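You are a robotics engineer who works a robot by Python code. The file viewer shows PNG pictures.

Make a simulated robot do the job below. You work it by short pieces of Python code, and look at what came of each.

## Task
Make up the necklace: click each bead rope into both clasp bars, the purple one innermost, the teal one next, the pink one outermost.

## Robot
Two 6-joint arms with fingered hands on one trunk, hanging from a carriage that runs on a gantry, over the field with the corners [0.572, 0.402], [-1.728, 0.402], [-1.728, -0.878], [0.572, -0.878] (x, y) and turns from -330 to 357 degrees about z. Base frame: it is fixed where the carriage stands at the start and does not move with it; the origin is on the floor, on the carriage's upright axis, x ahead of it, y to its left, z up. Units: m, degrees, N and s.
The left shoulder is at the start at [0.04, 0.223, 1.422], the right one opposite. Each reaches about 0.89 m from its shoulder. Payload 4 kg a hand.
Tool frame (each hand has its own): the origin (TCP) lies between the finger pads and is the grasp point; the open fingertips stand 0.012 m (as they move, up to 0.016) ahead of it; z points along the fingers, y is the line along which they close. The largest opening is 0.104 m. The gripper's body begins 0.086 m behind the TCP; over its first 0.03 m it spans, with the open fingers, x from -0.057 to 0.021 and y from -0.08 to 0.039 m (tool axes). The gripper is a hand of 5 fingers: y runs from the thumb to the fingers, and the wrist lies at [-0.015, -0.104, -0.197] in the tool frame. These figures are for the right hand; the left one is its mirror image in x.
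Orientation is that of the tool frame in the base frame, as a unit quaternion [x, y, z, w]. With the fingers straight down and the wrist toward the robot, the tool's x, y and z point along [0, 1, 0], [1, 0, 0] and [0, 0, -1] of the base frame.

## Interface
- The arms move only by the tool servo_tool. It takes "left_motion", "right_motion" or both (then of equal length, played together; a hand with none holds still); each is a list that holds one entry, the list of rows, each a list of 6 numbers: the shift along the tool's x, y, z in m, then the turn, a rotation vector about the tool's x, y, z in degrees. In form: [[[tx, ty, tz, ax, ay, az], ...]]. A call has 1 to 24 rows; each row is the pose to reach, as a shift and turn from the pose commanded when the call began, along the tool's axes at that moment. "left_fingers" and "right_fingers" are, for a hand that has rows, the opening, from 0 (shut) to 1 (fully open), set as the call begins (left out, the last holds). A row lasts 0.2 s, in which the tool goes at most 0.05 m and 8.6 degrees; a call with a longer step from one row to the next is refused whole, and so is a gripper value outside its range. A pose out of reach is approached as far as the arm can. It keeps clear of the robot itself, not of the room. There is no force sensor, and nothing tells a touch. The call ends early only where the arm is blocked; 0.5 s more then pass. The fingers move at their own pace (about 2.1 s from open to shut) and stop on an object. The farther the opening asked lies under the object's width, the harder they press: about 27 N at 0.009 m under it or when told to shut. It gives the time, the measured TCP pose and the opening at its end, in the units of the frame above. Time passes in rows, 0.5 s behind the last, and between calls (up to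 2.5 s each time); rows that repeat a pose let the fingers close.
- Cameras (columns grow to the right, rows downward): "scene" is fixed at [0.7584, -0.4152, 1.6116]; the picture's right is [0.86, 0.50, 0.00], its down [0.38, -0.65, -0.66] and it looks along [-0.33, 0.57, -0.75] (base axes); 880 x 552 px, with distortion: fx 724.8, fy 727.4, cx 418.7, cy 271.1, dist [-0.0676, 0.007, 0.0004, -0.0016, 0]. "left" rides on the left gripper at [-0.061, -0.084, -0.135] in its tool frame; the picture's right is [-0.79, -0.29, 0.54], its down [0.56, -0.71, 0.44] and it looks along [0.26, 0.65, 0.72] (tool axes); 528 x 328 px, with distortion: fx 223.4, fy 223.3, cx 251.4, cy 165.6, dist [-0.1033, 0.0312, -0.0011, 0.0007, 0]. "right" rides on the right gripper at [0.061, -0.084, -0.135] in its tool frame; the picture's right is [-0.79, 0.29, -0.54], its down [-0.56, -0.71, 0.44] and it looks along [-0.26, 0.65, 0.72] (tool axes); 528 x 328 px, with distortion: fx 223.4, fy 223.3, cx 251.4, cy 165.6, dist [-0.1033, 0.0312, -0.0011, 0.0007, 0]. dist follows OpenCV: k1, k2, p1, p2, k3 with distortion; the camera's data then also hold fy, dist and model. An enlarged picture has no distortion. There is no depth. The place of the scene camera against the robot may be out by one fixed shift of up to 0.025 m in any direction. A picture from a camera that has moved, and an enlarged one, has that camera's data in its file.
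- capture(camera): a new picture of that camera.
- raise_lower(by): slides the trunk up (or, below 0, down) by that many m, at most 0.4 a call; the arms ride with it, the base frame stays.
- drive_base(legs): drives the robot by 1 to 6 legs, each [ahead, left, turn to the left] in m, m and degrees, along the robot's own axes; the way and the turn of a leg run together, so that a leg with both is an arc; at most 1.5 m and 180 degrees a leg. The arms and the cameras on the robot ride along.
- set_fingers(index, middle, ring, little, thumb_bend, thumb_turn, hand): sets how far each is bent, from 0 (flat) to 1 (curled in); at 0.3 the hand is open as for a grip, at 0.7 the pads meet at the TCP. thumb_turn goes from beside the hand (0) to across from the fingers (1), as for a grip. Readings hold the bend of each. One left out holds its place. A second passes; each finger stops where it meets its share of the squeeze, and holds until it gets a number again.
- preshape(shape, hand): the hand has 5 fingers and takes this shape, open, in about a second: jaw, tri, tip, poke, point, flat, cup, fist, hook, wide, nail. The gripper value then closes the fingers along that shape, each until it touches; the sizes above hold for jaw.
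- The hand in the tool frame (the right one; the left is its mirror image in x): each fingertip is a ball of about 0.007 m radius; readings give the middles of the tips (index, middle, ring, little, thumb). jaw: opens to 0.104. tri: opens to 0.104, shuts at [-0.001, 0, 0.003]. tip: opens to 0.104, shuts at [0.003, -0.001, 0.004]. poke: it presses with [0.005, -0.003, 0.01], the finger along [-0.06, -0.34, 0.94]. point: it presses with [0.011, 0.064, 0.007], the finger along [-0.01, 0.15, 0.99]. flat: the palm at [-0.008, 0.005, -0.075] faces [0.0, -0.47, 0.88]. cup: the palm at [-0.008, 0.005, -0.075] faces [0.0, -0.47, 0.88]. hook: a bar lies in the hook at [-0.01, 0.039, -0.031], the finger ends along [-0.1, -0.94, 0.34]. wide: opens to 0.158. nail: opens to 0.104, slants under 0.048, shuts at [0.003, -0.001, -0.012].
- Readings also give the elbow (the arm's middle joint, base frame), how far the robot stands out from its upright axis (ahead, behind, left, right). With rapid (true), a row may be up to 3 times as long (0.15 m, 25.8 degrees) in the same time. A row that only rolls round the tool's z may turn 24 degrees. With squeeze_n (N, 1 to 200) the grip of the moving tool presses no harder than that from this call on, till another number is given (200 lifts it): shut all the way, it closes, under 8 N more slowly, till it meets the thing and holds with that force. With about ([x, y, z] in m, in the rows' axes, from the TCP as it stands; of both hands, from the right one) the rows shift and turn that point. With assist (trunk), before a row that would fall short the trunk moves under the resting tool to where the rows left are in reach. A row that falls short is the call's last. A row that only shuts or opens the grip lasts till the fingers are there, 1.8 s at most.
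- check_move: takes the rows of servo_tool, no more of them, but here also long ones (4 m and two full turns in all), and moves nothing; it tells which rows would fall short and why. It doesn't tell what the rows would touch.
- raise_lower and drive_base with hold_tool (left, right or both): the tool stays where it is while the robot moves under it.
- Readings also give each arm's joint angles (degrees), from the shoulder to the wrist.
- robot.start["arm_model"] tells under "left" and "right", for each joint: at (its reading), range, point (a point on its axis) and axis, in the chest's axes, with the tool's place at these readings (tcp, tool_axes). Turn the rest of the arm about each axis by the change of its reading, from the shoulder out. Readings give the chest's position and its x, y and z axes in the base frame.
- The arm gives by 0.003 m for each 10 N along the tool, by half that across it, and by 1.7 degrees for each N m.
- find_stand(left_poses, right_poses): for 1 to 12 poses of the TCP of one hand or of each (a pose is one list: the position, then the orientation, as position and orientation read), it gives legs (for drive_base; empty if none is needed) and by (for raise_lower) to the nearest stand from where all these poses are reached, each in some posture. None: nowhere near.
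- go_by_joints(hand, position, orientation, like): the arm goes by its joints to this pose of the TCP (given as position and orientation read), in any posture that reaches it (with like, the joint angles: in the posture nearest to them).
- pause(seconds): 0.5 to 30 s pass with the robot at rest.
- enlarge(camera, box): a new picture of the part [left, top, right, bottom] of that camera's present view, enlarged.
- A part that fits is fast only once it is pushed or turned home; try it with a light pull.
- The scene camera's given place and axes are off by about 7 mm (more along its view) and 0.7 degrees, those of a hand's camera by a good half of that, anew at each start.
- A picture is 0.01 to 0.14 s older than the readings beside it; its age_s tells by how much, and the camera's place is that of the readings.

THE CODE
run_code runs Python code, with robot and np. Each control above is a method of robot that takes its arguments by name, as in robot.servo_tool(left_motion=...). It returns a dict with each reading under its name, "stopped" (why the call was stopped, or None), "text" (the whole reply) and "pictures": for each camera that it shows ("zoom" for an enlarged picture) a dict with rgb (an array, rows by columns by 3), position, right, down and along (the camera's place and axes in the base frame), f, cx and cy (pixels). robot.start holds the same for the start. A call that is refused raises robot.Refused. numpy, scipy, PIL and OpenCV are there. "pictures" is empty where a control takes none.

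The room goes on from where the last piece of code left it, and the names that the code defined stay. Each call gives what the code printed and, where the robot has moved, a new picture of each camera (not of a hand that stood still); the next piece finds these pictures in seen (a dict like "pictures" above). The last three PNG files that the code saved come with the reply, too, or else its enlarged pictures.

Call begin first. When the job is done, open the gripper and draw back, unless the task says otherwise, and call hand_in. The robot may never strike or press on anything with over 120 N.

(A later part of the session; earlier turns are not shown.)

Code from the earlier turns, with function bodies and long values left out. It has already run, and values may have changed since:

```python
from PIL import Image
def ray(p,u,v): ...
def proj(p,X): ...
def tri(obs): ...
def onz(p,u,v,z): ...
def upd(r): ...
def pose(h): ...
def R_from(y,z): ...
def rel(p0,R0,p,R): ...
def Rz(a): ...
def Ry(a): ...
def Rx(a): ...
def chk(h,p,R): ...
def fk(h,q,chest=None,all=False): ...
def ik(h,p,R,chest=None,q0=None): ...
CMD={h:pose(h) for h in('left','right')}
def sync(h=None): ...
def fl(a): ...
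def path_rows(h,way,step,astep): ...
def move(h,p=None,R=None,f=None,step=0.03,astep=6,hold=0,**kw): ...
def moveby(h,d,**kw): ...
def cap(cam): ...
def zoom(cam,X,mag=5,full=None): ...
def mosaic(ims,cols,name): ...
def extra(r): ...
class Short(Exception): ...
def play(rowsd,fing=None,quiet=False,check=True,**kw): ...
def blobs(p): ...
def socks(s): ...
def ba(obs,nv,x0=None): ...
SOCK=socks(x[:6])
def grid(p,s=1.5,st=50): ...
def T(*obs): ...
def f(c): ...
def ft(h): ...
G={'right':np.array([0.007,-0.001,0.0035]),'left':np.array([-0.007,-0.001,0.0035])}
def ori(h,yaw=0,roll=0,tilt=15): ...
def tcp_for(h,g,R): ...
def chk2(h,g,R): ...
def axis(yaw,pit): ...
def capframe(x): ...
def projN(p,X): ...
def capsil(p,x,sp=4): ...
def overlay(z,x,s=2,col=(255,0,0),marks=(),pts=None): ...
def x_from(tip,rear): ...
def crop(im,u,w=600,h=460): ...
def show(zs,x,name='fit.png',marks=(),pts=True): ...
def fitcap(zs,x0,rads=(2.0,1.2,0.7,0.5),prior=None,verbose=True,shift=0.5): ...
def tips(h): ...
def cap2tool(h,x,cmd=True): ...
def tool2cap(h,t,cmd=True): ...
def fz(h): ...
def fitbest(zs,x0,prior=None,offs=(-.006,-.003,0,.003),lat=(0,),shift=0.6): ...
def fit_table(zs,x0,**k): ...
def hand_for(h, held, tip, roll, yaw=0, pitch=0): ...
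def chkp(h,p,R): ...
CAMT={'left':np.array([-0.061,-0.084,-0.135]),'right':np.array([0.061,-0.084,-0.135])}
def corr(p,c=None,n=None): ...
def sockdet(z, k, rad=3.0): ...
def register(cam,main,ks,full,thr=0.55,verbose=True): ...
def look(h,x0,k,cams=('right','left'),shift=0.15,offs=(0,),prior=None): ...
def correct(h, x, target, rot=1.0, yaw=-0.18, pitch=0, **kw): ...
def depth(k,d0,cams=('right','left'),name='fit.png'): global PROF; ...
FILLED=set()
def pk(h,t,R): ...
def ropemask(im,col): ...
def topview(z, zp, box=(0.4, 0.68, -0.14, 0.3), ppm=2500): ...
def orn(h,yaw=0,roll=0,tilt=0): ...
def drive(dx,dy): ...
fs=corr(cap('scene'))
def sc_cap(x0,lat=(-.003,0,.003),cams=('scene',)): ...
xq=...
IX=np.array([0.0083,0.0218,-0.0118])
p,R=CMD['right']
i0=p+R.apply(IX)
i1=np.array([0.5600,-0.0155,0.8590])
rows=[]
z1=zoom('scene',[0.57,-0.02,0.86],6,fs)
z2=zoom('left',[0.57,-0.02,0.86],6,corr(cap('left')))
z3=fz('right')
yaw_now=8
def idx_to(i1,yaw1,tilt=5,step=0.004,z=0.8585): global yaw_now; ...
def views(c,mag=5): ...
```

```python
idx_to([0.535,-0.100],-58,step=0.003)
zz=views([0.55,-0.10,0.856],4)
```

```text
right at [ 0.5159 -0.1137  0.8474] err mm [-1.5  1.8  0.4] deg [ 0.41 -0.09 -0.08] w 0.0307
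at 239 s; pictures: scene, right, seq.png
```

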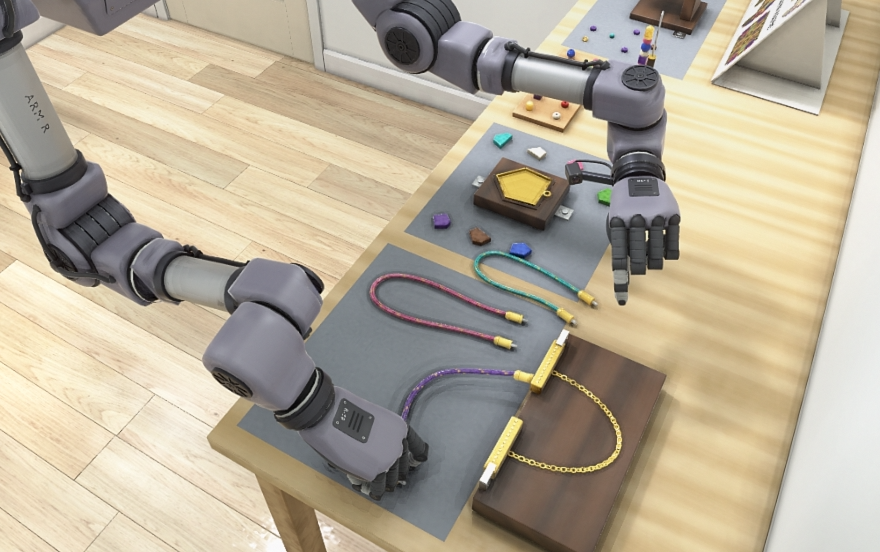

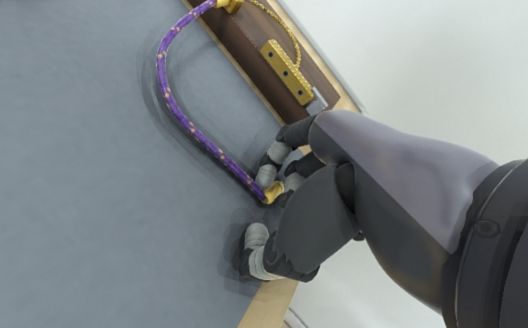

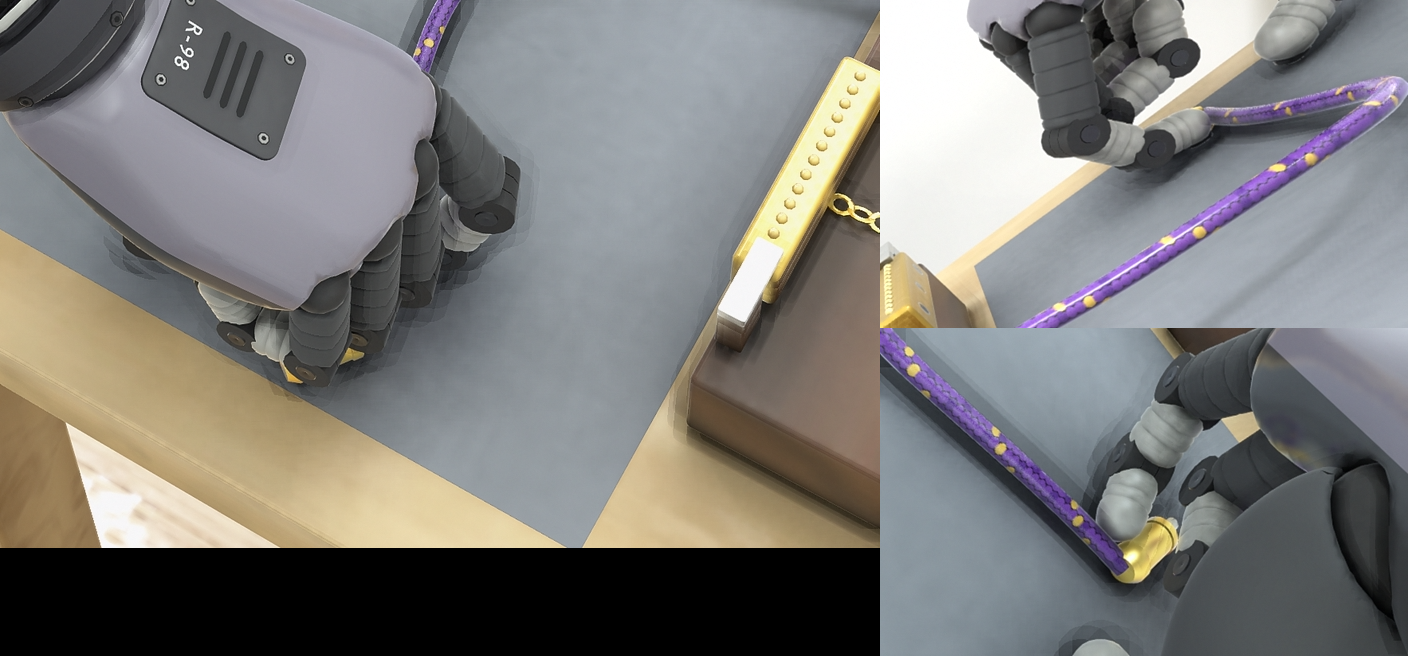

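```python
upd(robot.pause(seconds=1))
zz=views([0.54,-0.105,0.856],6)
z=zoom('right',[0.54,-0.105,0.856],6,corr(cap('right')))
mosaic([topview(z,0.8555,(0.49,0.59,-0.15,-0.05),6000),z['rgb']],2,'top.png');print(tips('right'),ft('right'))
```

```text
(array([ 0.5339, -0.0999,  0.8599]), array([ 0.4946, -0.1209,  0.8593])) idx [  8.   20.8 -12.3] thumb [  0.1 -23.1 -12.3] bend [0.7, 0.93, 0.95, 0.96, 0.5, 1.0] w 29.8
at 240 s; pictures: scene, seq.png, top.png
```

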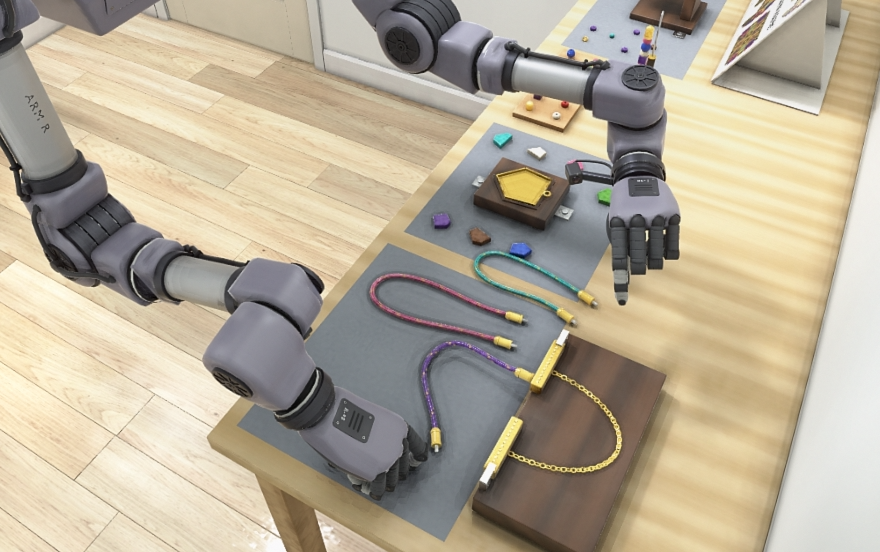

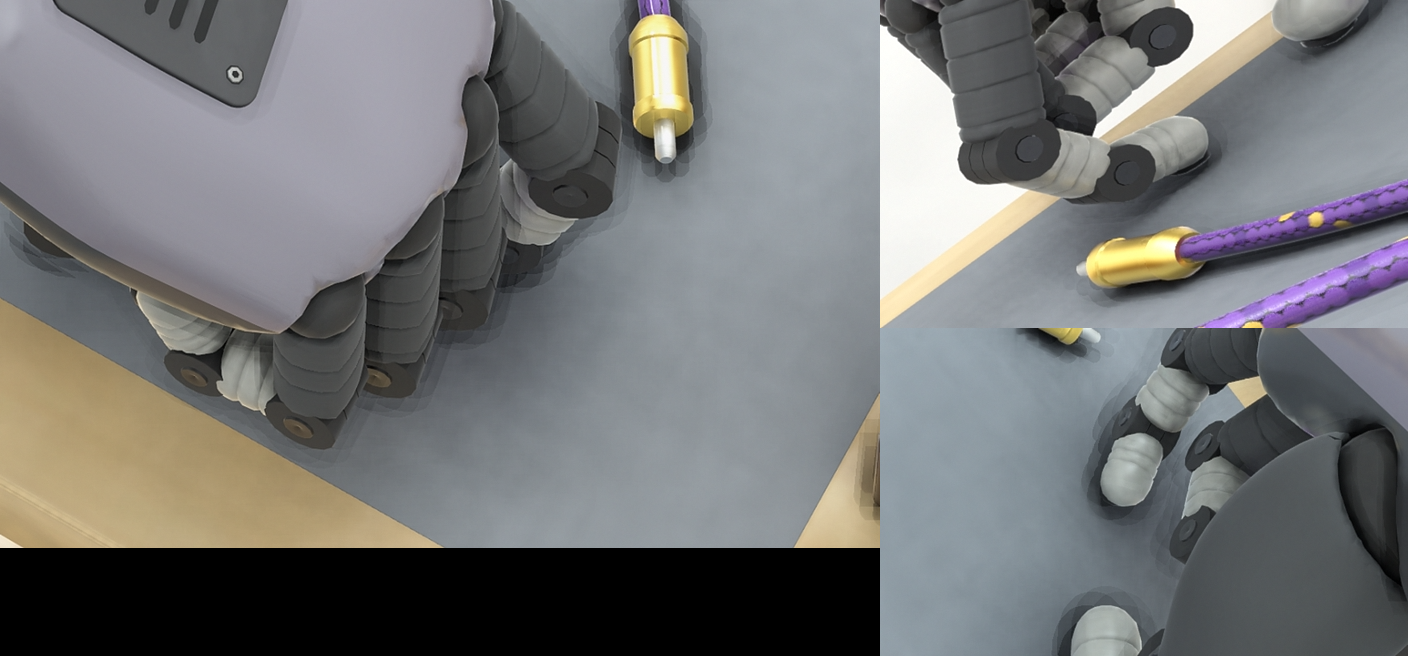

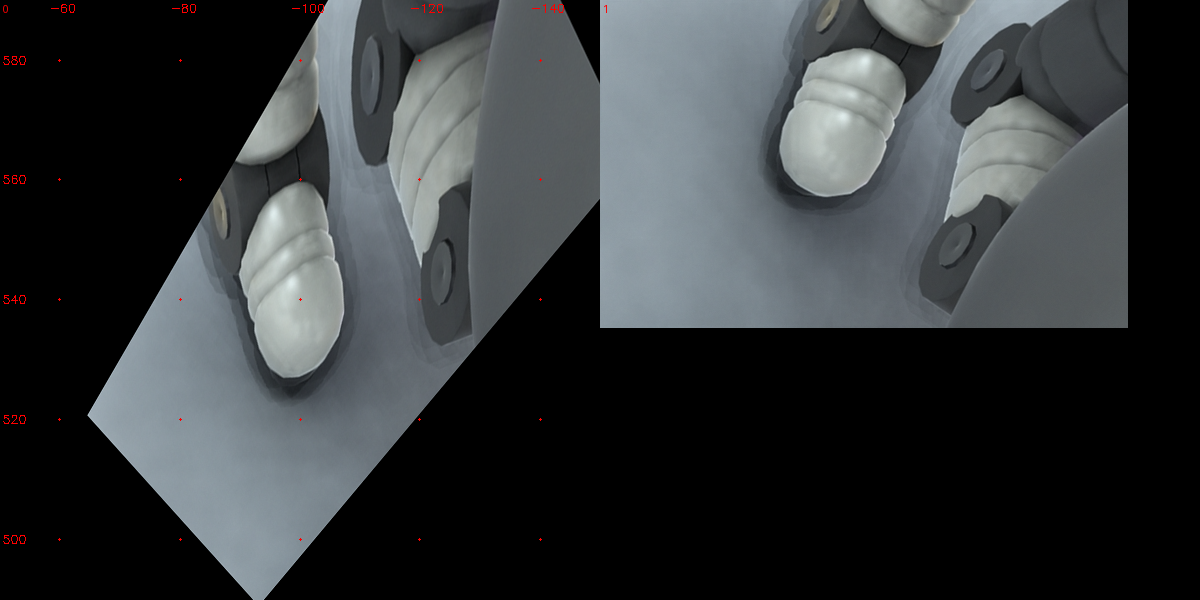

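```python
moveby('right',[0,0,0.04],step=0.01)
p1=corr(zz[0]);x0=x_from(onz(p1,666,160,0.856),onz(p1,656,20,0.856));print(x0)
xq,zs=sc_cap(x0)
upd(robot.pause(seconds=3))
move('right',f=0.2,hold=3,quiet=True)
xq,zs=sc_cap(xq,cams=('scene','left','right'));show(zs,xq)
R=orn('right',np.degrees(xq[3]),0,5);g=xq[:3]-0.022*axis(xq[3],0);g[2]=0.857
print(g,chk2('right',g,R))
```

```text
right at [ 0.5184 -0.115   0.8874] err mm [1.  0.5 0.4] deg [ 0.34 -0.19 -0.07] w 0.0298
[ 0.5656 -0.0641  0.856  -1.0066  0.    ]
tip [ 0.5655 -0.0642  0.8558] yaw -58.1 pitch 0.2 n [104] med mm 0.08 dr -0.20 shift [[0.0, 0.12]]
tip [ 0.5656 -0.0644  0.8557] yaw -57.8 pitch 2.0 n [104, 84, 131] med mm 0.06 dr -0.22 shift [[0.21, -0.3], [0.77, -0.4], [1.09, -0.59]]
[ 0.5538 -0.0458  0.857 ] ('every row is in reach', (array([  9.8,  -8.4,   0. ,  94.9,   0.1, -67.1, -21.3]), 0.0))
at 246 s; pictures: scene, right, fit.png
```

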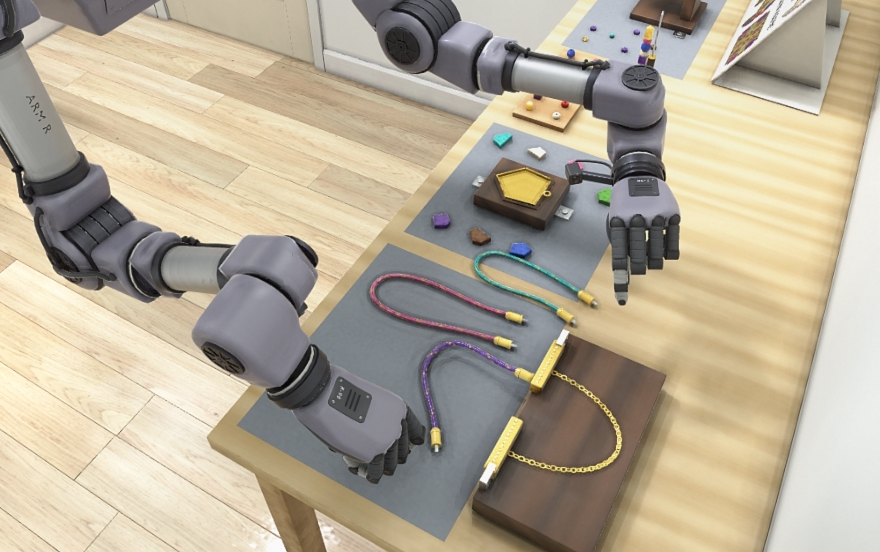

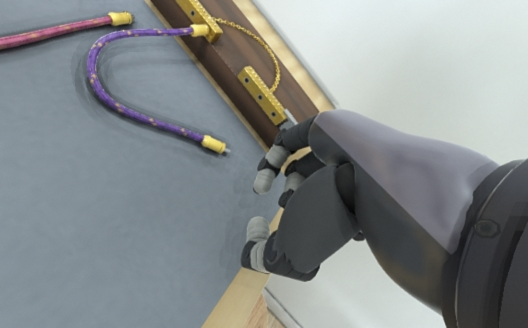

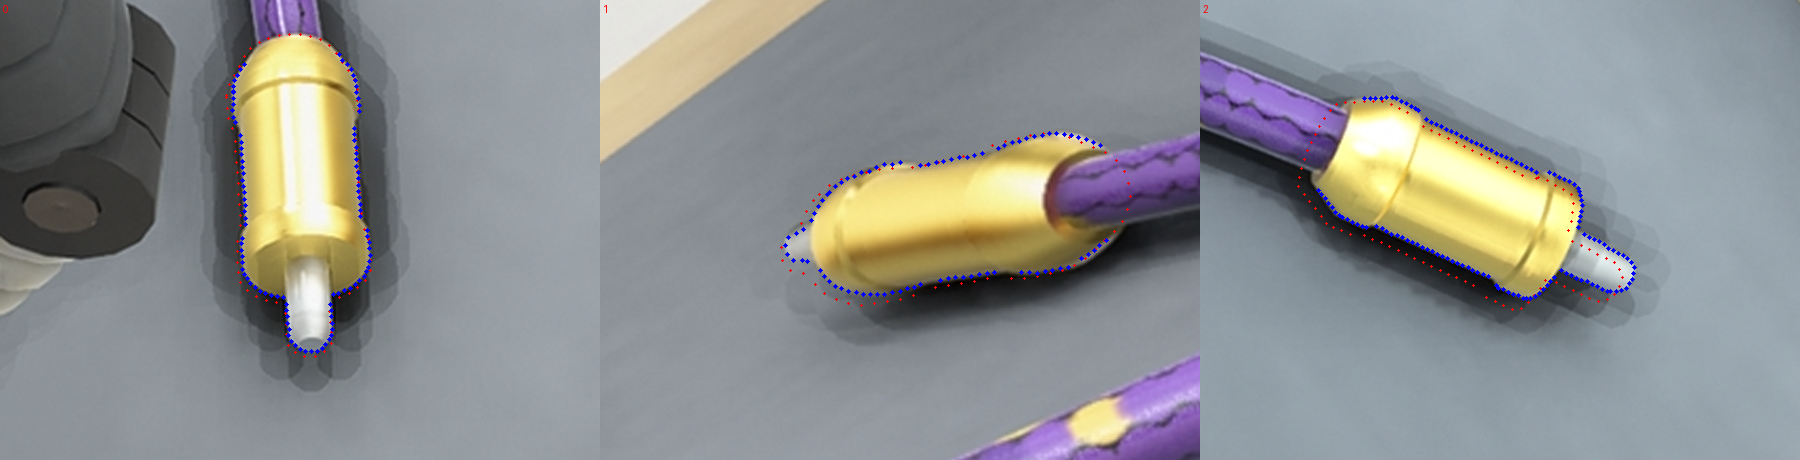

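```python
def approach(h,xq,back=0.0215,tilt=5,f=0.2,zg=0.8625):
    R=orn(h,np.degrees(xq[3]),0,tilt);g=xq[:3]-back*axis(xq[3],0);g[2]=zg
    move(h,tcp_for(h,g+[0,0,0.035],R),R,f=f,hold=1,squeeze_n=5)
    move(h,tcp_for(h,g,R),R,step=0.008,hold=1)
    z=zoom(h,g,6,corr(cap(h)));x=fit_table([z],xq,offs=(-.002,0,.002),shift=0.1);show([z],x,marks=tips(h))
    a,b=tips(h);m=(a+b)/2;M=capframe(x);e=M.T@(m-x[:3])
    print('pinch middle in cap frame mm',(e*1000).round(1),ft(h))
    return x,M,e
x,M,e=approach('right',xq)
```

```text
right at [ 0.5566 -0.0507  0.8862] err mm [-0.7 -0.2  0.8] deg [ 0.41 -0.09 -0.3 ] w 0.0195
right at [ 0.557  -0.0523  0.8513] err mm [-0.3 -1.8  0.9] deg [ 0.41 -0.09 -0.3 ] w 0.0195
tip [ 0.5655 -0.0638  0.8557] yaw -56.2 pitch 0.3 n [134] med mm 0.06 dr -0.20 shift [[0.0, 0.0]]
pinch middle in cap frame mm [-19.   -0.1   7.8] idx [  6.6  16.9 -11.9] thumb [  0.9 -17.9 -13. ] bend [0.72, 0.93, 0.95, 0.96, 0.5, 1.0] w 19.5
at 249 s; pictures: scene, right, fit.png
```

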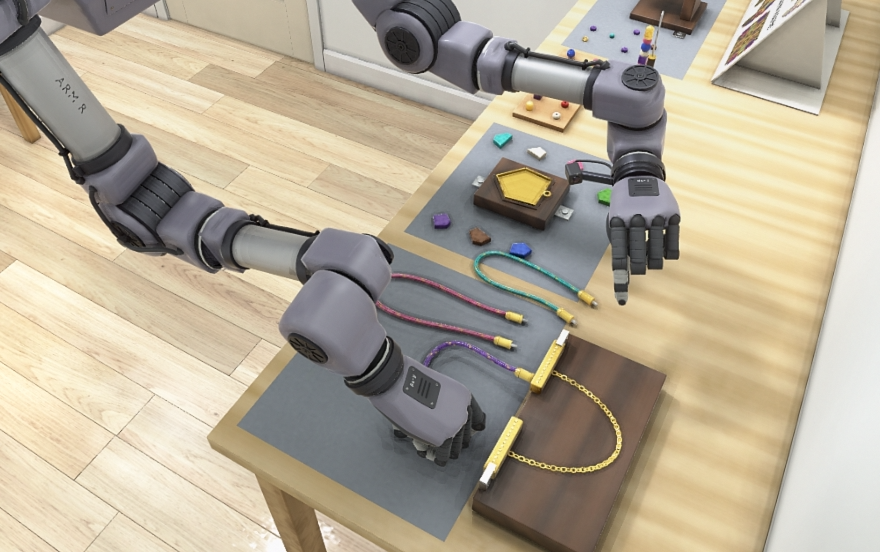

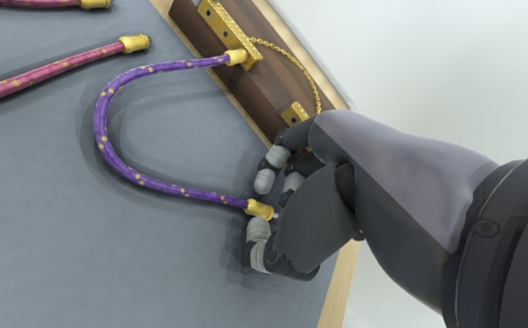

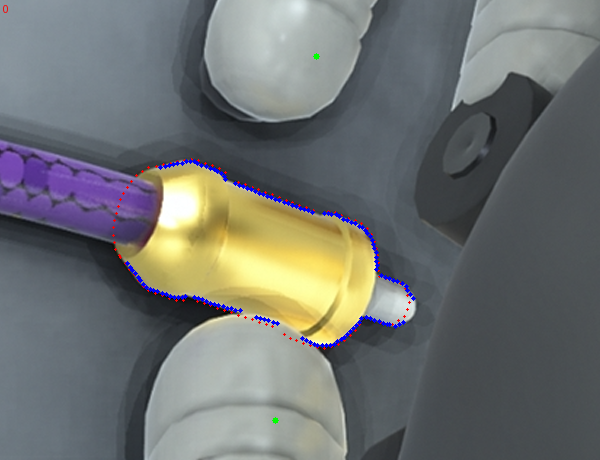

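```python
def grip(h,x,M,e,back=0.0215,lift=0.03,dz=None):
    s=1 if h=='right' else -1
    d=np.array([-back,0.001*s,0])-e;d[2]=0
    moveby(h,M@d,step=0.002,quiet=True)
    moveby(h,[0,0,-(e[2]-0.0012) if dz is None else dz],step=0.002,hold=1);print(tips(h))
    a=fz(h)
    move(h,f=0,hold=3,squeeze_n=5);print(ft(h))
    b=fz(h)
    moveby(h,[0,0,lift],step=0.006,hold=1);print(ft(h))
    c=fz(h)
    mosaic([q['rgb'] for q in (a,b,c)],3,'seq.png')
grip('right',x,M,e)
```

```text
right at [ 0.558  -0.047   0.8461] err mm [1.1 0.7 2.3] deg [ 0.34 -0.19 -0.3 ] w 0.0198
(array([ 0.5708, -0.0347,  0.857 ]), array([ 0.5401, -0.0508,  0.8585]))
right at [ 0.5572 -0.0473  0.8454] err mm [0.3 0.4 1.6] deg [ 0.41 -0.09 -0.3 ] w 0.0079
idx [  6.    8.3 -11.8] thumb [  1.  -12.3 -14.2] bend [0.75, 0.95, 0.98, 0.99, 0.5, 1.0] w 7.9
right at [ 0.5556 -0.048   0.8752] err mm [-1.3 -0.3  1.4] deg [ 0.41 -0.09 -0.3 ] w 0.0068
idx [  6.    8.3 -11.8] thumb [ -0.5 -12.5 -13.1] bend [0.75, 1.0, 1.0, 1.0, 0.5, 1.0] w 6.8
at 253 s; pictures: scene, right, seq.png
```

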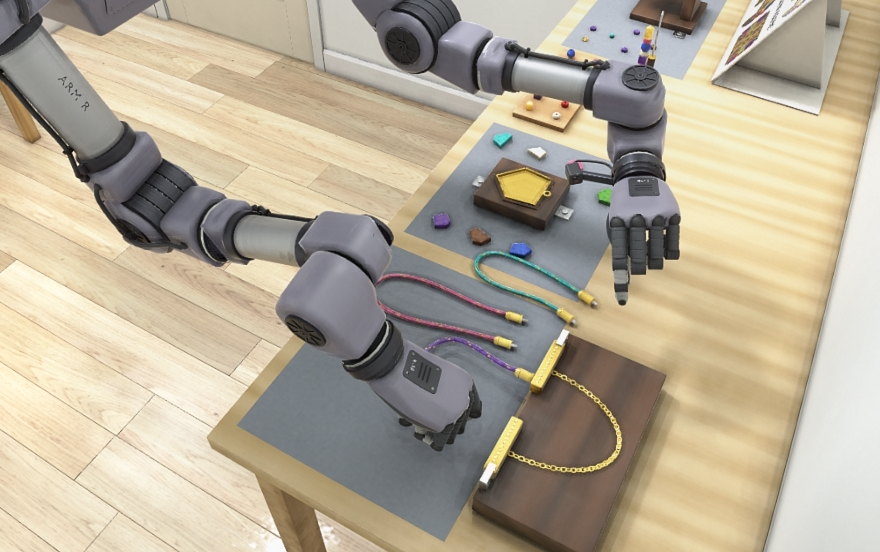

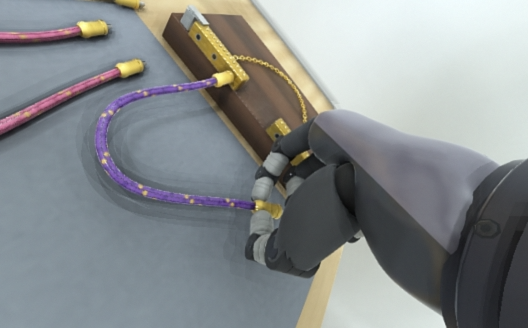

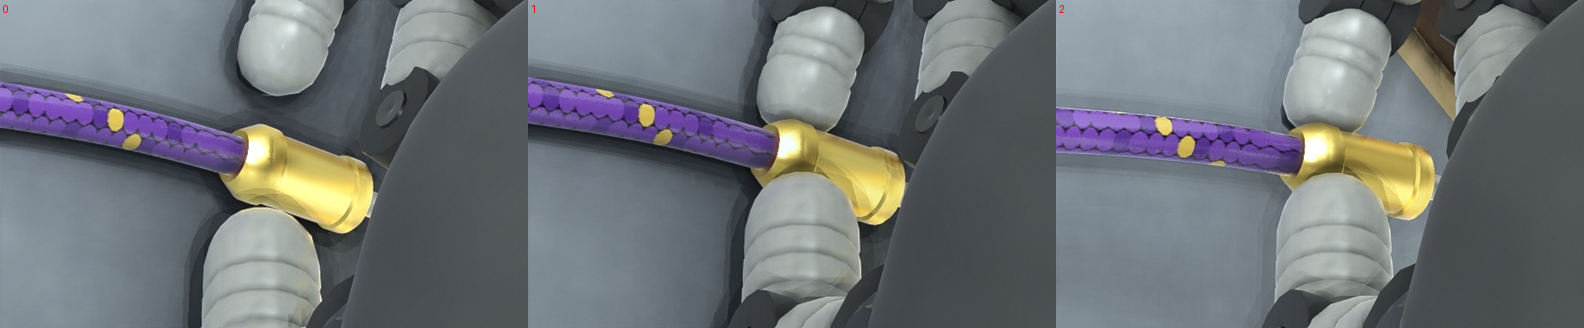

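```python
p,R=pose('right');c=p+R.apply(G['right'])-[0,0,0.002];x0=np.r_[c+0.023*axis(x[3],0),x[3],0]
zs=[zoom(cn,c,6,corr(cap(cn))) for cn in('right','left')]
xh=fitbest(zs,x0,offs=(-.002,0,.002));show(zs,xh,'a.png');held=cap2tool('right',xh,False);print(held)
p,R=hand_for('right',held,SOCK[3]+[-0.025,0,0],15);print(chkp('right',p,R),chkp('right',p+[0.035,0,0],R))
move('right',p,R,step=0.008,astep=3,hold=1);print(ft('right'))
R=ori('left',8,45,15);p=np.array([0.575,0.255,0.975])-R.apply(CAMT['left']);move('left',p,R,hold=1)
xh,zs=look('right',tool2cap('right',held,False),3,offs=(-.002,0,.002))
```

```text
tip [ 0.5669 -0.0645  0.887 ] yaw -52.8 pitch 7.7 n [94, 57] med mm 0.05 dr -0.22 shift [[0.07, -0.33], [0.35, -0.27]]
(array([-0.0201,  0.0059, -0.0101]), array([-0.9424,  0.3304, -0.0526]))
('every row is in reach', (array([ 29.5,   6.2,   0. ,  73.7,  55.2, -90.9, -63.6]), 0.0)) ('every row is in reach', (array([ 37.5,   5.5,   0. ,  60.4,  54.3, -88.2, -68.2]), 0.0))
right at [ 0.58   -0.0101  0.8806] err mm [0.6 0.5 1.8] deg [ 0.06 -0.04 -0.37] w 0.0067
idx [  6.    8.3 -11.8] thumb [ -0.5 -12.5 -13.1] bend [0.75, 1.0, 1.0, 1.0, 0.5, 1.0] w 6.7
left at [0.6883 0.129  0.953 ] err mm [ 0.8  0.  -0.4] deg [ 0.16 -0.36  0.08] w 0.0271
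right sockets [(0, 0.87), (5, 1.0)] shift mm [-0.5  0.7  0.4] deg [ 0.03 -0.   -0.  ] res [ 0.1 -0.2 -0.1  0. ]
left sockets [(0, 0.71), (1, 0.72)] shift mm [0.9 0.2 0.3] deg [-0.   -0.01 -0.  ] res [-0.1  0.1  0.  -0.1]
tip [ 0.6013 -0.0149  0.8907] yaw -3.4 pitch 7.0 n [69, 34] med mm 0.08 dr -0.14 shift [[0.12, -0.0], [0.09, -0.01]]
tip - socket mm [-24.5  -0.9   3.4] idx [  6.6   6.7 -11.7] thumb [  0.4 -12.1 -13.1] bend [0.75, 1.0, 1.0, 1.0, 0.5, 1.0] w 6.6
at 258 s; pictures: scene, right, left, a.png, fit.png
```

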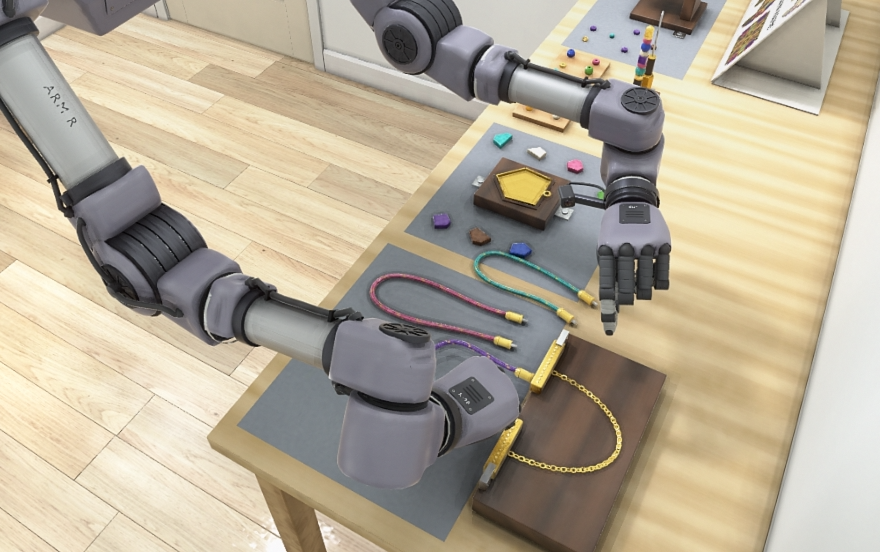

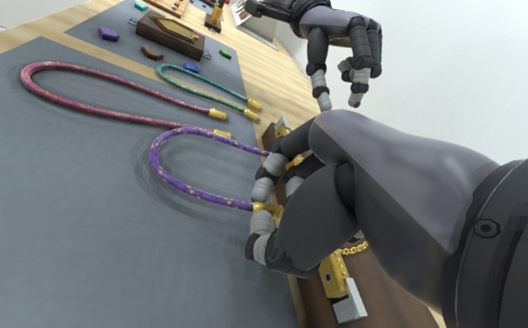

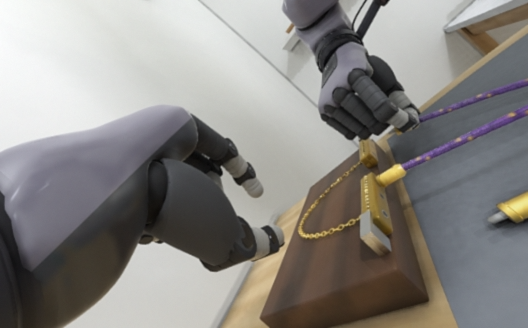

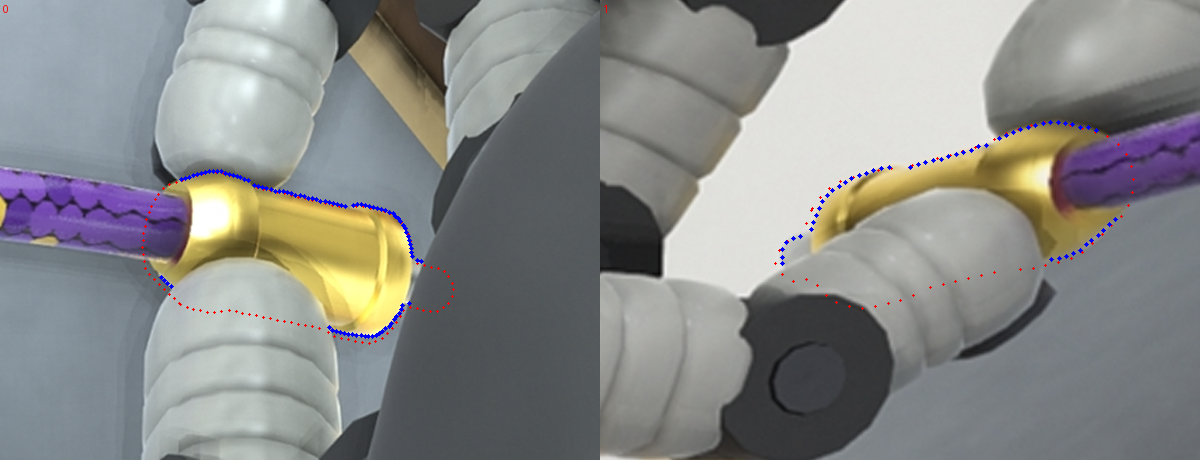

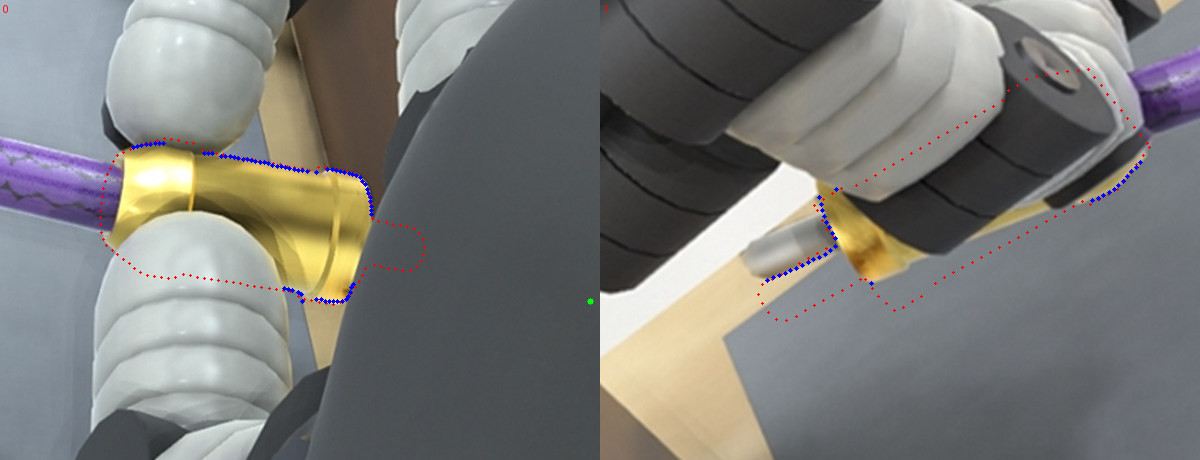

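```python
def fitwide(zs,x0,pits=(-8,0,8,16),yaws=(0,),offs=(0,),shift=0.15):
    best=None;x0=np.array(x0);c=x0[:3]-0.022*axis(x0[3],x0[4])
    for dp in pits:
      for dy in yaws:
        for d in offs:
            y,p=x0[3]+np.radians(dy),x0[4]+np.radians(dp);x1=np.r_[c+(0.022+d)*axis(y,p),y,p]
            try: x=fitcap(zs,x1,rads=(2.5,1.5,.8,.5),verbose=False,shift=shift)
            except Exception: continue
            n=sum(len(q) for q in fitcap.pts)
            if best is None or n>best[0]: best=(n,x)
    return fitcap(zs,best[1],rads=(1.2,.7,.5),shift=shift)
def look(h,x0,k,cams=('right','left'),shift=0.15,pits=(-7,0,7),yaws=(0,),offs=(0,),name='fit.png'):
    c0=x0[:3]-0.005*axis(*x0[3:]);zs=[]
    for c in cams:
        f=cap(c);z=zoom(c,c0,6,corr(f))
        if c!='scene': register(c,z,[j for j in range(6) if j not in FILLED],f)
        zs.append(z)
    x=fitwide(zs,x0,pits,yaws,offs,shift);show(zs,x,name,marks=SOCK)
    print('tip - socket mm',((x[:3]-SOCK[k])*1000).round(1),ft(h))
    return x,zs
xh=fitwide(zs,xh);show(zs,xh,'a.png')
upd(robot.pause(seconds=3))
xh,zs=look('right',xh,3)
```

```text
tip [ 0.6001 -0.0176  0.8941] yaw -10.0 pitch 15.0 n [74, 78] med mm 0.09 dr -0.19 shift [[-0.05, 0.02], [-0.05, -0.02]]
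right sockets [(0, 0.89), (5, 1.0)] shift mm [-0.6  0.6  0.4] deg [ 0.03 -0.    0.  ] res [ 0.1 -0.2 -0.1  0. ]
left sockets [(0, 0.71), (1, 0.72)] shift mm [0.9 0.1 0.4] deg [-0.   -0.01 -0.  ] res [-0.1  0.1  0.  -0.1]
tip [ 0.6002 -0.0176  0.8941] yaw -10.0 pitch 15.0 n [72, 78] med mm 0.08 dr -0.18 shift [[-0.05, 0.03], [-0.06, -0.02]]
tip - socket mm [-25.6  -3.6   6.9] idx [  6.6   6.7 -11.7] thumb [  0.4 -12.1 -13.1] bend [0.75, 1.0, 1.0, 1.0, 0.5, 1.0] w 6.6
at 261 s; pictures: scene, a.png, fit.png
```

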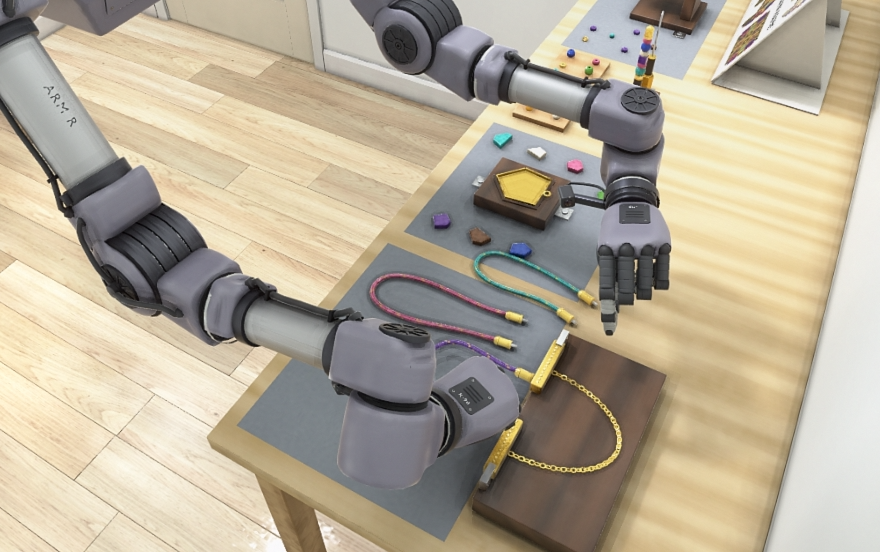

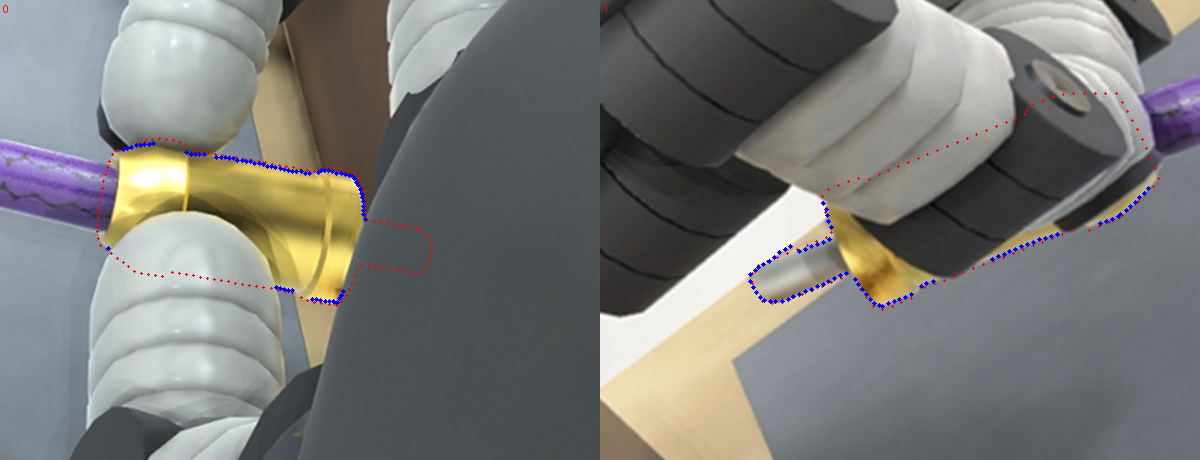

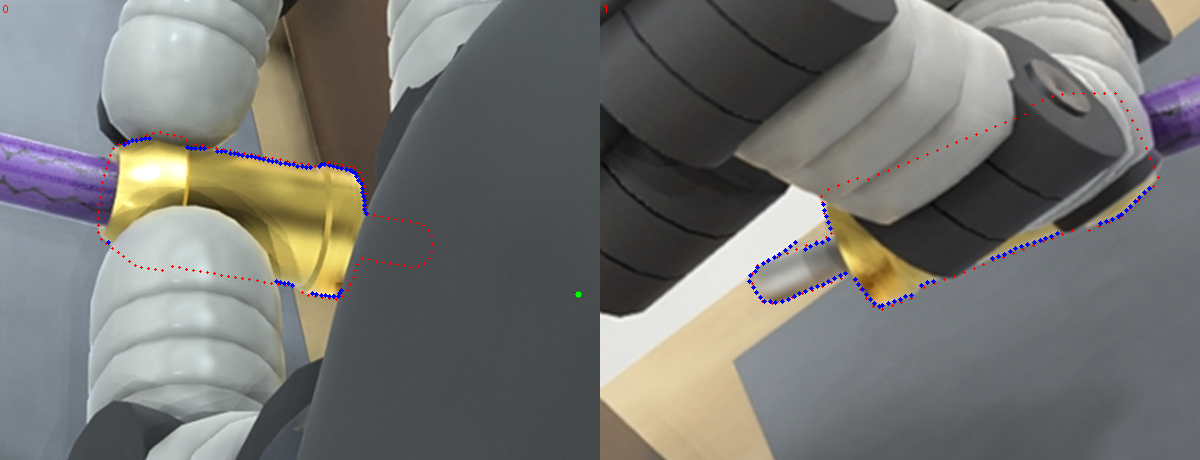

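```python
print(cap2tool('right',xh,False))
R=orn('right',-40,0,3);g=np.array([0.558,-0.042,0.885])
move('right',tcp_for('right',g,R),R,step=0.008,astep=3)
g[2]=0.8575
move('right',tcp_for('right',g,R),R,step=0.003,hold=1);print(ft('right'),tips('right'))
a=fz('right')
move('right',f=0.14,hold=5);print(ft('right'))
b=fz('right')
x0=np.r_[g+0.023*axis(np.radians(-40),0),np.radians(-40),0]
z=zoom('right',g,6,corr(cap('right')));x=fit_table([z],x0,offs=(-.002,0,.002),lat=(-.002,0,.002),shift=0.1);show([z],x,marks=tips('right'))
m=np.mean(tips('right'),0);M=capframe(x);e=M.T@(m-x[:3]);print(e*1000)
mosaic([a['rgb'],b['rgb']],2,'seq.png')
```

```text
(array([-0.0192,  0.0028, -0.0158]), array([-0.9125,  0.2256, -0.3414]))
right at [ 0.5633 -0.044   0.8742] err mm [1.2 0.8 1.5] deg [ 0.17 -0.15  0.  ] w 0.0056
right at [ 0.5621 -0.0434  0.8471] err mm [0.  1.4 1.9] deg [ 0.06 -0.35  0.11] w 0.0063
idx [  7.1   6.4 -12.3] thumb [  0.6 -11.2 -13.8] bend [0.75, 1.0, 1.0, 1.0, 0.5, 1.0] w 6.3 (array([ 0.5625, -0.0335,  0.8591]), array([ 0.5521, -0.0491,  0.8606]))
right at [ 0.5603 -0.0438  0.8461] err mm [-1.8  1.   0.9] deg [ 0.06 -0.1   0.1 ] w 0.0151
idx [  7.6  12.4 -11.9] thumb [  0.8 -14.9 -12.3] bend [0.73, 0.93, 0.95, 0.96, 0.5, 1.0] w 15.1
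tip [ 0.5755 -0.0607  0.8558] yaw -48.2 pitch 0.1 n [83] med mm 0.05 dr -0.14 shift [[-0.0, 0.0]]
[-27.6203  -1.0164   2.1535]
at 269 s; pictures: scene, right, fit.png, seq.png
```

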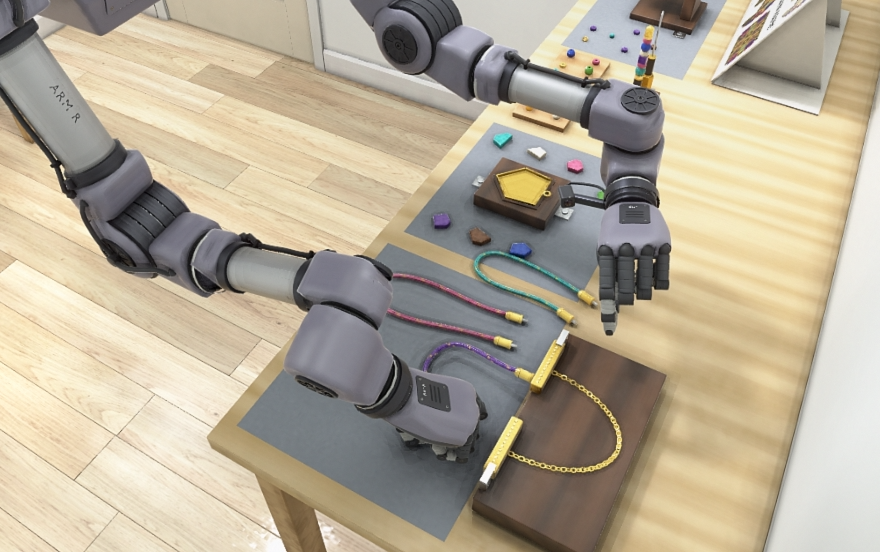

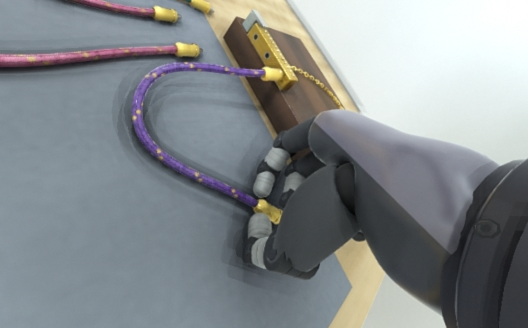

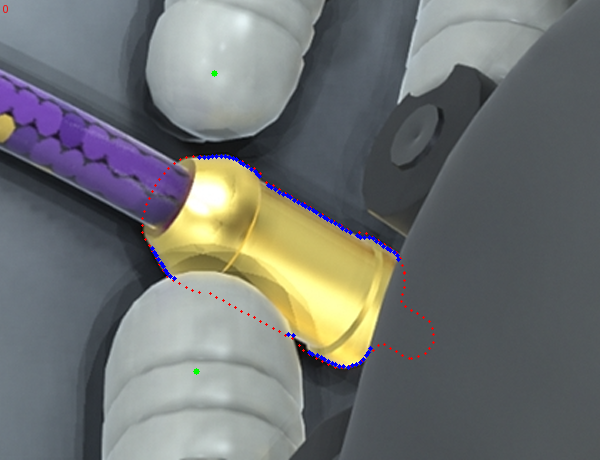

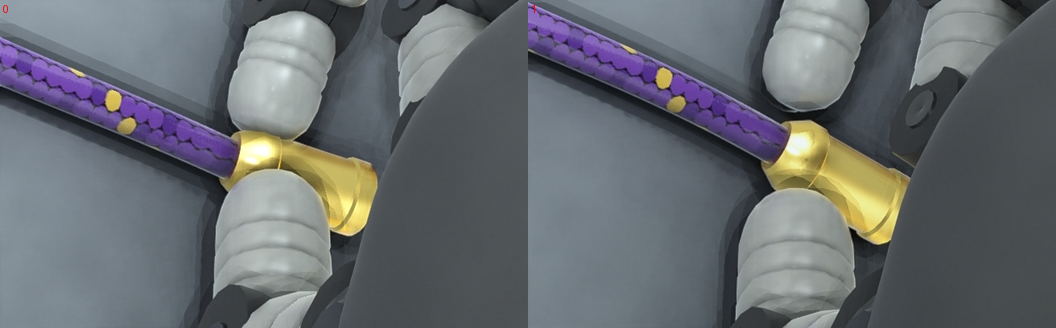

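```python
def ecap(h,x0,lat=(0,)):
    p,R=pose(h);g=p+R.apply(G[h])
    z=zoom(h,g,6,corr(cap(h)));x=fit_table([z],x0,offs=(-.002,0,.002),lat=lat,shift=0.1);show([z],x,marks=[g])
    M=capframe(x);e=M.T@(g-x[:3]);print('G in cap frame mm',(e*1000).round(1),ft(h));return x,M,e
move('right',CMD['right'][0]+[0,0,0.002],f=0.2,hold=4)
R=orn('right',np.degrees(x[3]),0,2);g=x[:3]-0.020*axis(x[3],0);g[2]=0.859
move('right',tcp_for('right',g,R),R,step=0.002,astep=2,hold=1)
x,M,e=ecap('right',x)
```

```text
right at [ 0.5612 -0.0435  0.8484] err mm [-0.9  1.3  1.2] deg [ 0.06 -0.1   0.1 ] w 0.0188
right at [ 0.5658 -0.0497  0.848 ] err mm [ 0.2 -0.8  1.3] deg [ 0.1  -0.1  -0.35] w 0.0188
tip [ 0.5789 -0.0612  0.856 ] yaw -47.7 pitch -0.0 n [15] med mm 0.04 dr 0.00 shift [[0.0, 0.0]]
G in cap frame mm [-22.   -2.4   4.4] idx [  7.1  16.5 -11.2] thumb [  1.1 -18.  -12.3] bend [0.72, 0.93, 0.95, 0.96, 0.5, 1.0] w 18.8
at 271 s; pictures: scene, right, fit.png
```

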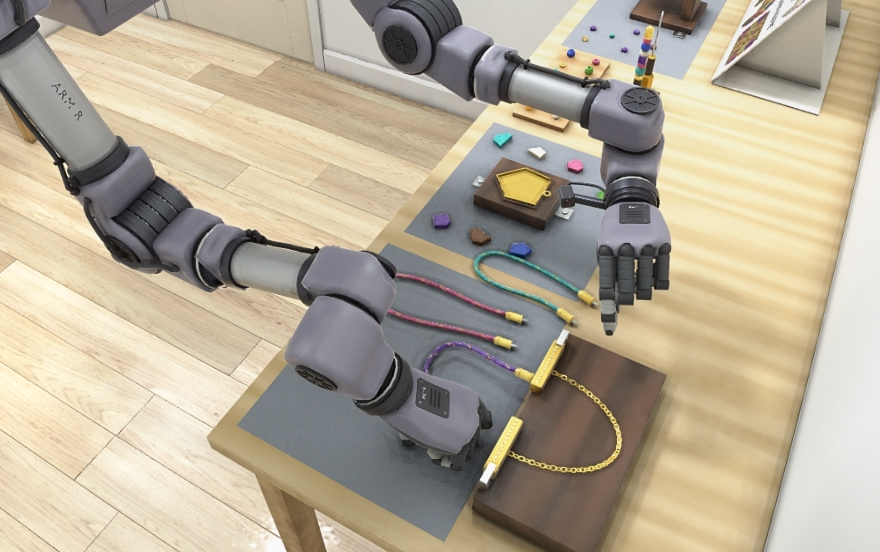

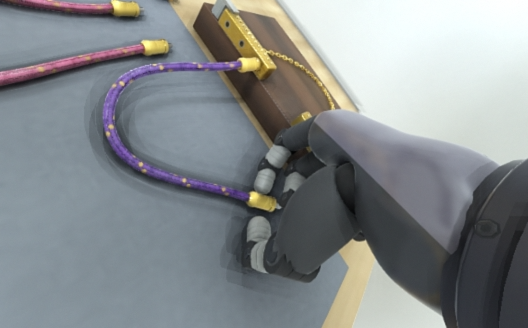

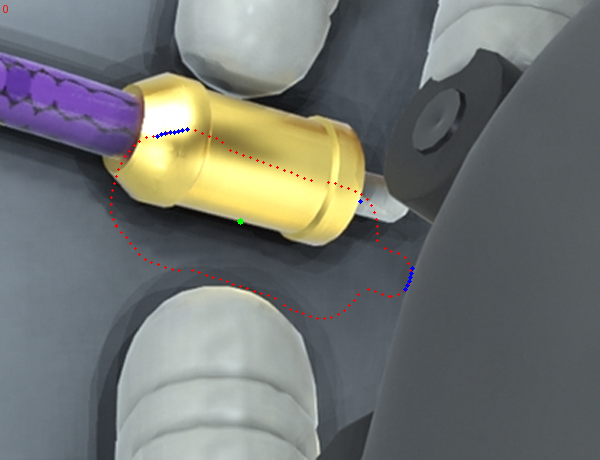

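```python
x,M,e=ecap('right',x,lat=(.003,.006,.009))
R=orn('right',np.degrees(x[3]),0,2)
p,Rm=pose('right');a=Rm.inv().apply(axis(x[3],0));print('axis in tool',a,'tip in tool',Rm.inv().apply(x[:3]-p))
```

```text
tip [ 0.5833 -0.0552  0.8561] yaw -42.9 pitch 0.3 n [137] med mm 0.09 dr -0.17 shift [[0.0, 0.0]]
G in cap frame mm [-21.3  -8.    4.4] idx [  7.1  16.5 -11.2] thumb [  1.1 -18.  -12.3] bend [0.72, 0.93, 0.95, 0.96, 0.5, 1.0] w 18.8
axis in tool [-0.9415  0.3351  0.0349] tip in tool [-0.0133  0.0131 -0.0075]
at 271 s; pictures: fit.png
```

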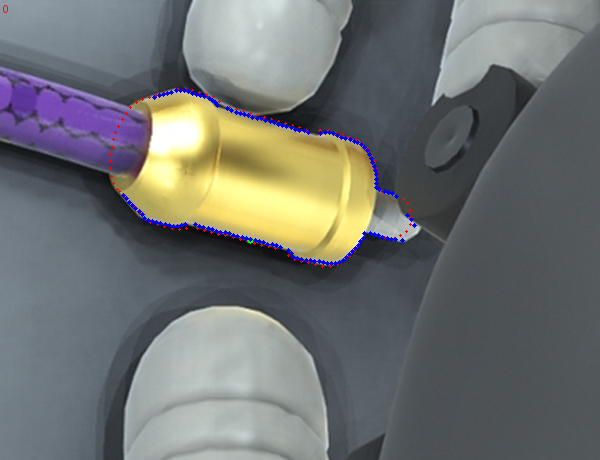

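```python
moveby('right',[0,0,-0.003],step=0.0015,hold=1);print(tips('right'))
a=fz('right')
move('right',f=0,hold=3,squeeze_n=5);print(ft('right'))
b=fz('right')
moveby('right',[0,0,0.03],step=0.006,hold=1);print(ft('right'))
c=fz('right')
mosaic([q['rgb'] for q in (a,b,c)],3,'seq.png')
HELD0={'right':(np.array([-0.0165,0.004,-0.0112]),np.array([-0.9555,0.26,-0.139]))}
HELD0['left']=tuple(v*[-1,1,1] for v in HELD0['right'])
p,R=hand_for('right',HELD0['right'],SOCK[3]+[-0.025,0,0],15)
move('right',p,R,step=0.008,astep=3,hold=1);print(ft('right'))
xh,zs=look('right',tool2cap('right',HELD0['right'],False),3,offs=(-.002,0,.002));print(cap2tool('right',xh,False))
```

```text
right at [ 0.5666 -0.0484  0.8455] err mm [1.  0.5 1.8] deg [-0.06 -0.14 -0.25] w 0.0209
(array([ 0.5777, -0.0342,  0.8566]), array([ 0.5498, -0.0554,  0.8576]))
right at [ 0.5662 -0.049   0.8443] err mm [ 0.6 -0.1  0.6] deg [ 0.04 -0.2  -0.25] w 0.0087
idx [  6.7   8.2 -12.7] thumb [  0.9 -13.  -13.2] bend [0.75, 0.95, 0.98, 0.99, 0.5, 1.0] w 8.7
right at [ 0.5655 -0.048   0.8743] err mm [-0.1  0.9  0.6] deg [-0.06 -0.14 -0.25] w 0.0078
idx [  6.8   8.9 -12.2] thumb [  0.9 -13.  -13.2] bend [0.75, 1.0, 1.0, 1.0, 0.5, 1.0] w 7.8
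right at [ 0.5821 -0.0117  0.8798] err mm [-0.3 -0.4  0.9] deg [ 0.2  -0.19 -0.28] w 0.0078
idx [  6.8   8.9 -12.2] thumb [  0.9 -13.  -13.2] bend [0.75, 1.0, 1.0, 1.0, 0.5, 1.0] w 7.8
right sockets [(5, 1.0)] shift mm [0.4 0.3 0.5] deg [-0.01 -0.    0.01] res [ 0.1 -0.1]
left sockets [(0, 0.71), (1, 0.71)] shift mm [0.9 0.1 0.4] deg [-0.   -0.01 -0.  ] res [-0.1  0.1  0.  -0.1]
tip [ 0.5991 -0.0149  0.8921] yaw -3.0 pitch 3.6 n [108, 59] med mm 0.05 dr -0.16 shift [[-0.18, 0.02], [-0.15, 0.0]]
tip - socket mm [-26.7  -0.9   4.8] idx [  6.8   8.9 -12.2] thumb [  0.9 -13.  -13.2] bend [0.75, 1.0, 1.0, 1.0, 0.5, 1.0] w 7.8
(array([-0.0145,  0.0041, -0.0149]), array([-0.9512,  0.2281, -0.2077]))
at 279 s; pictures: scene, right, seq.png, fit.png
```

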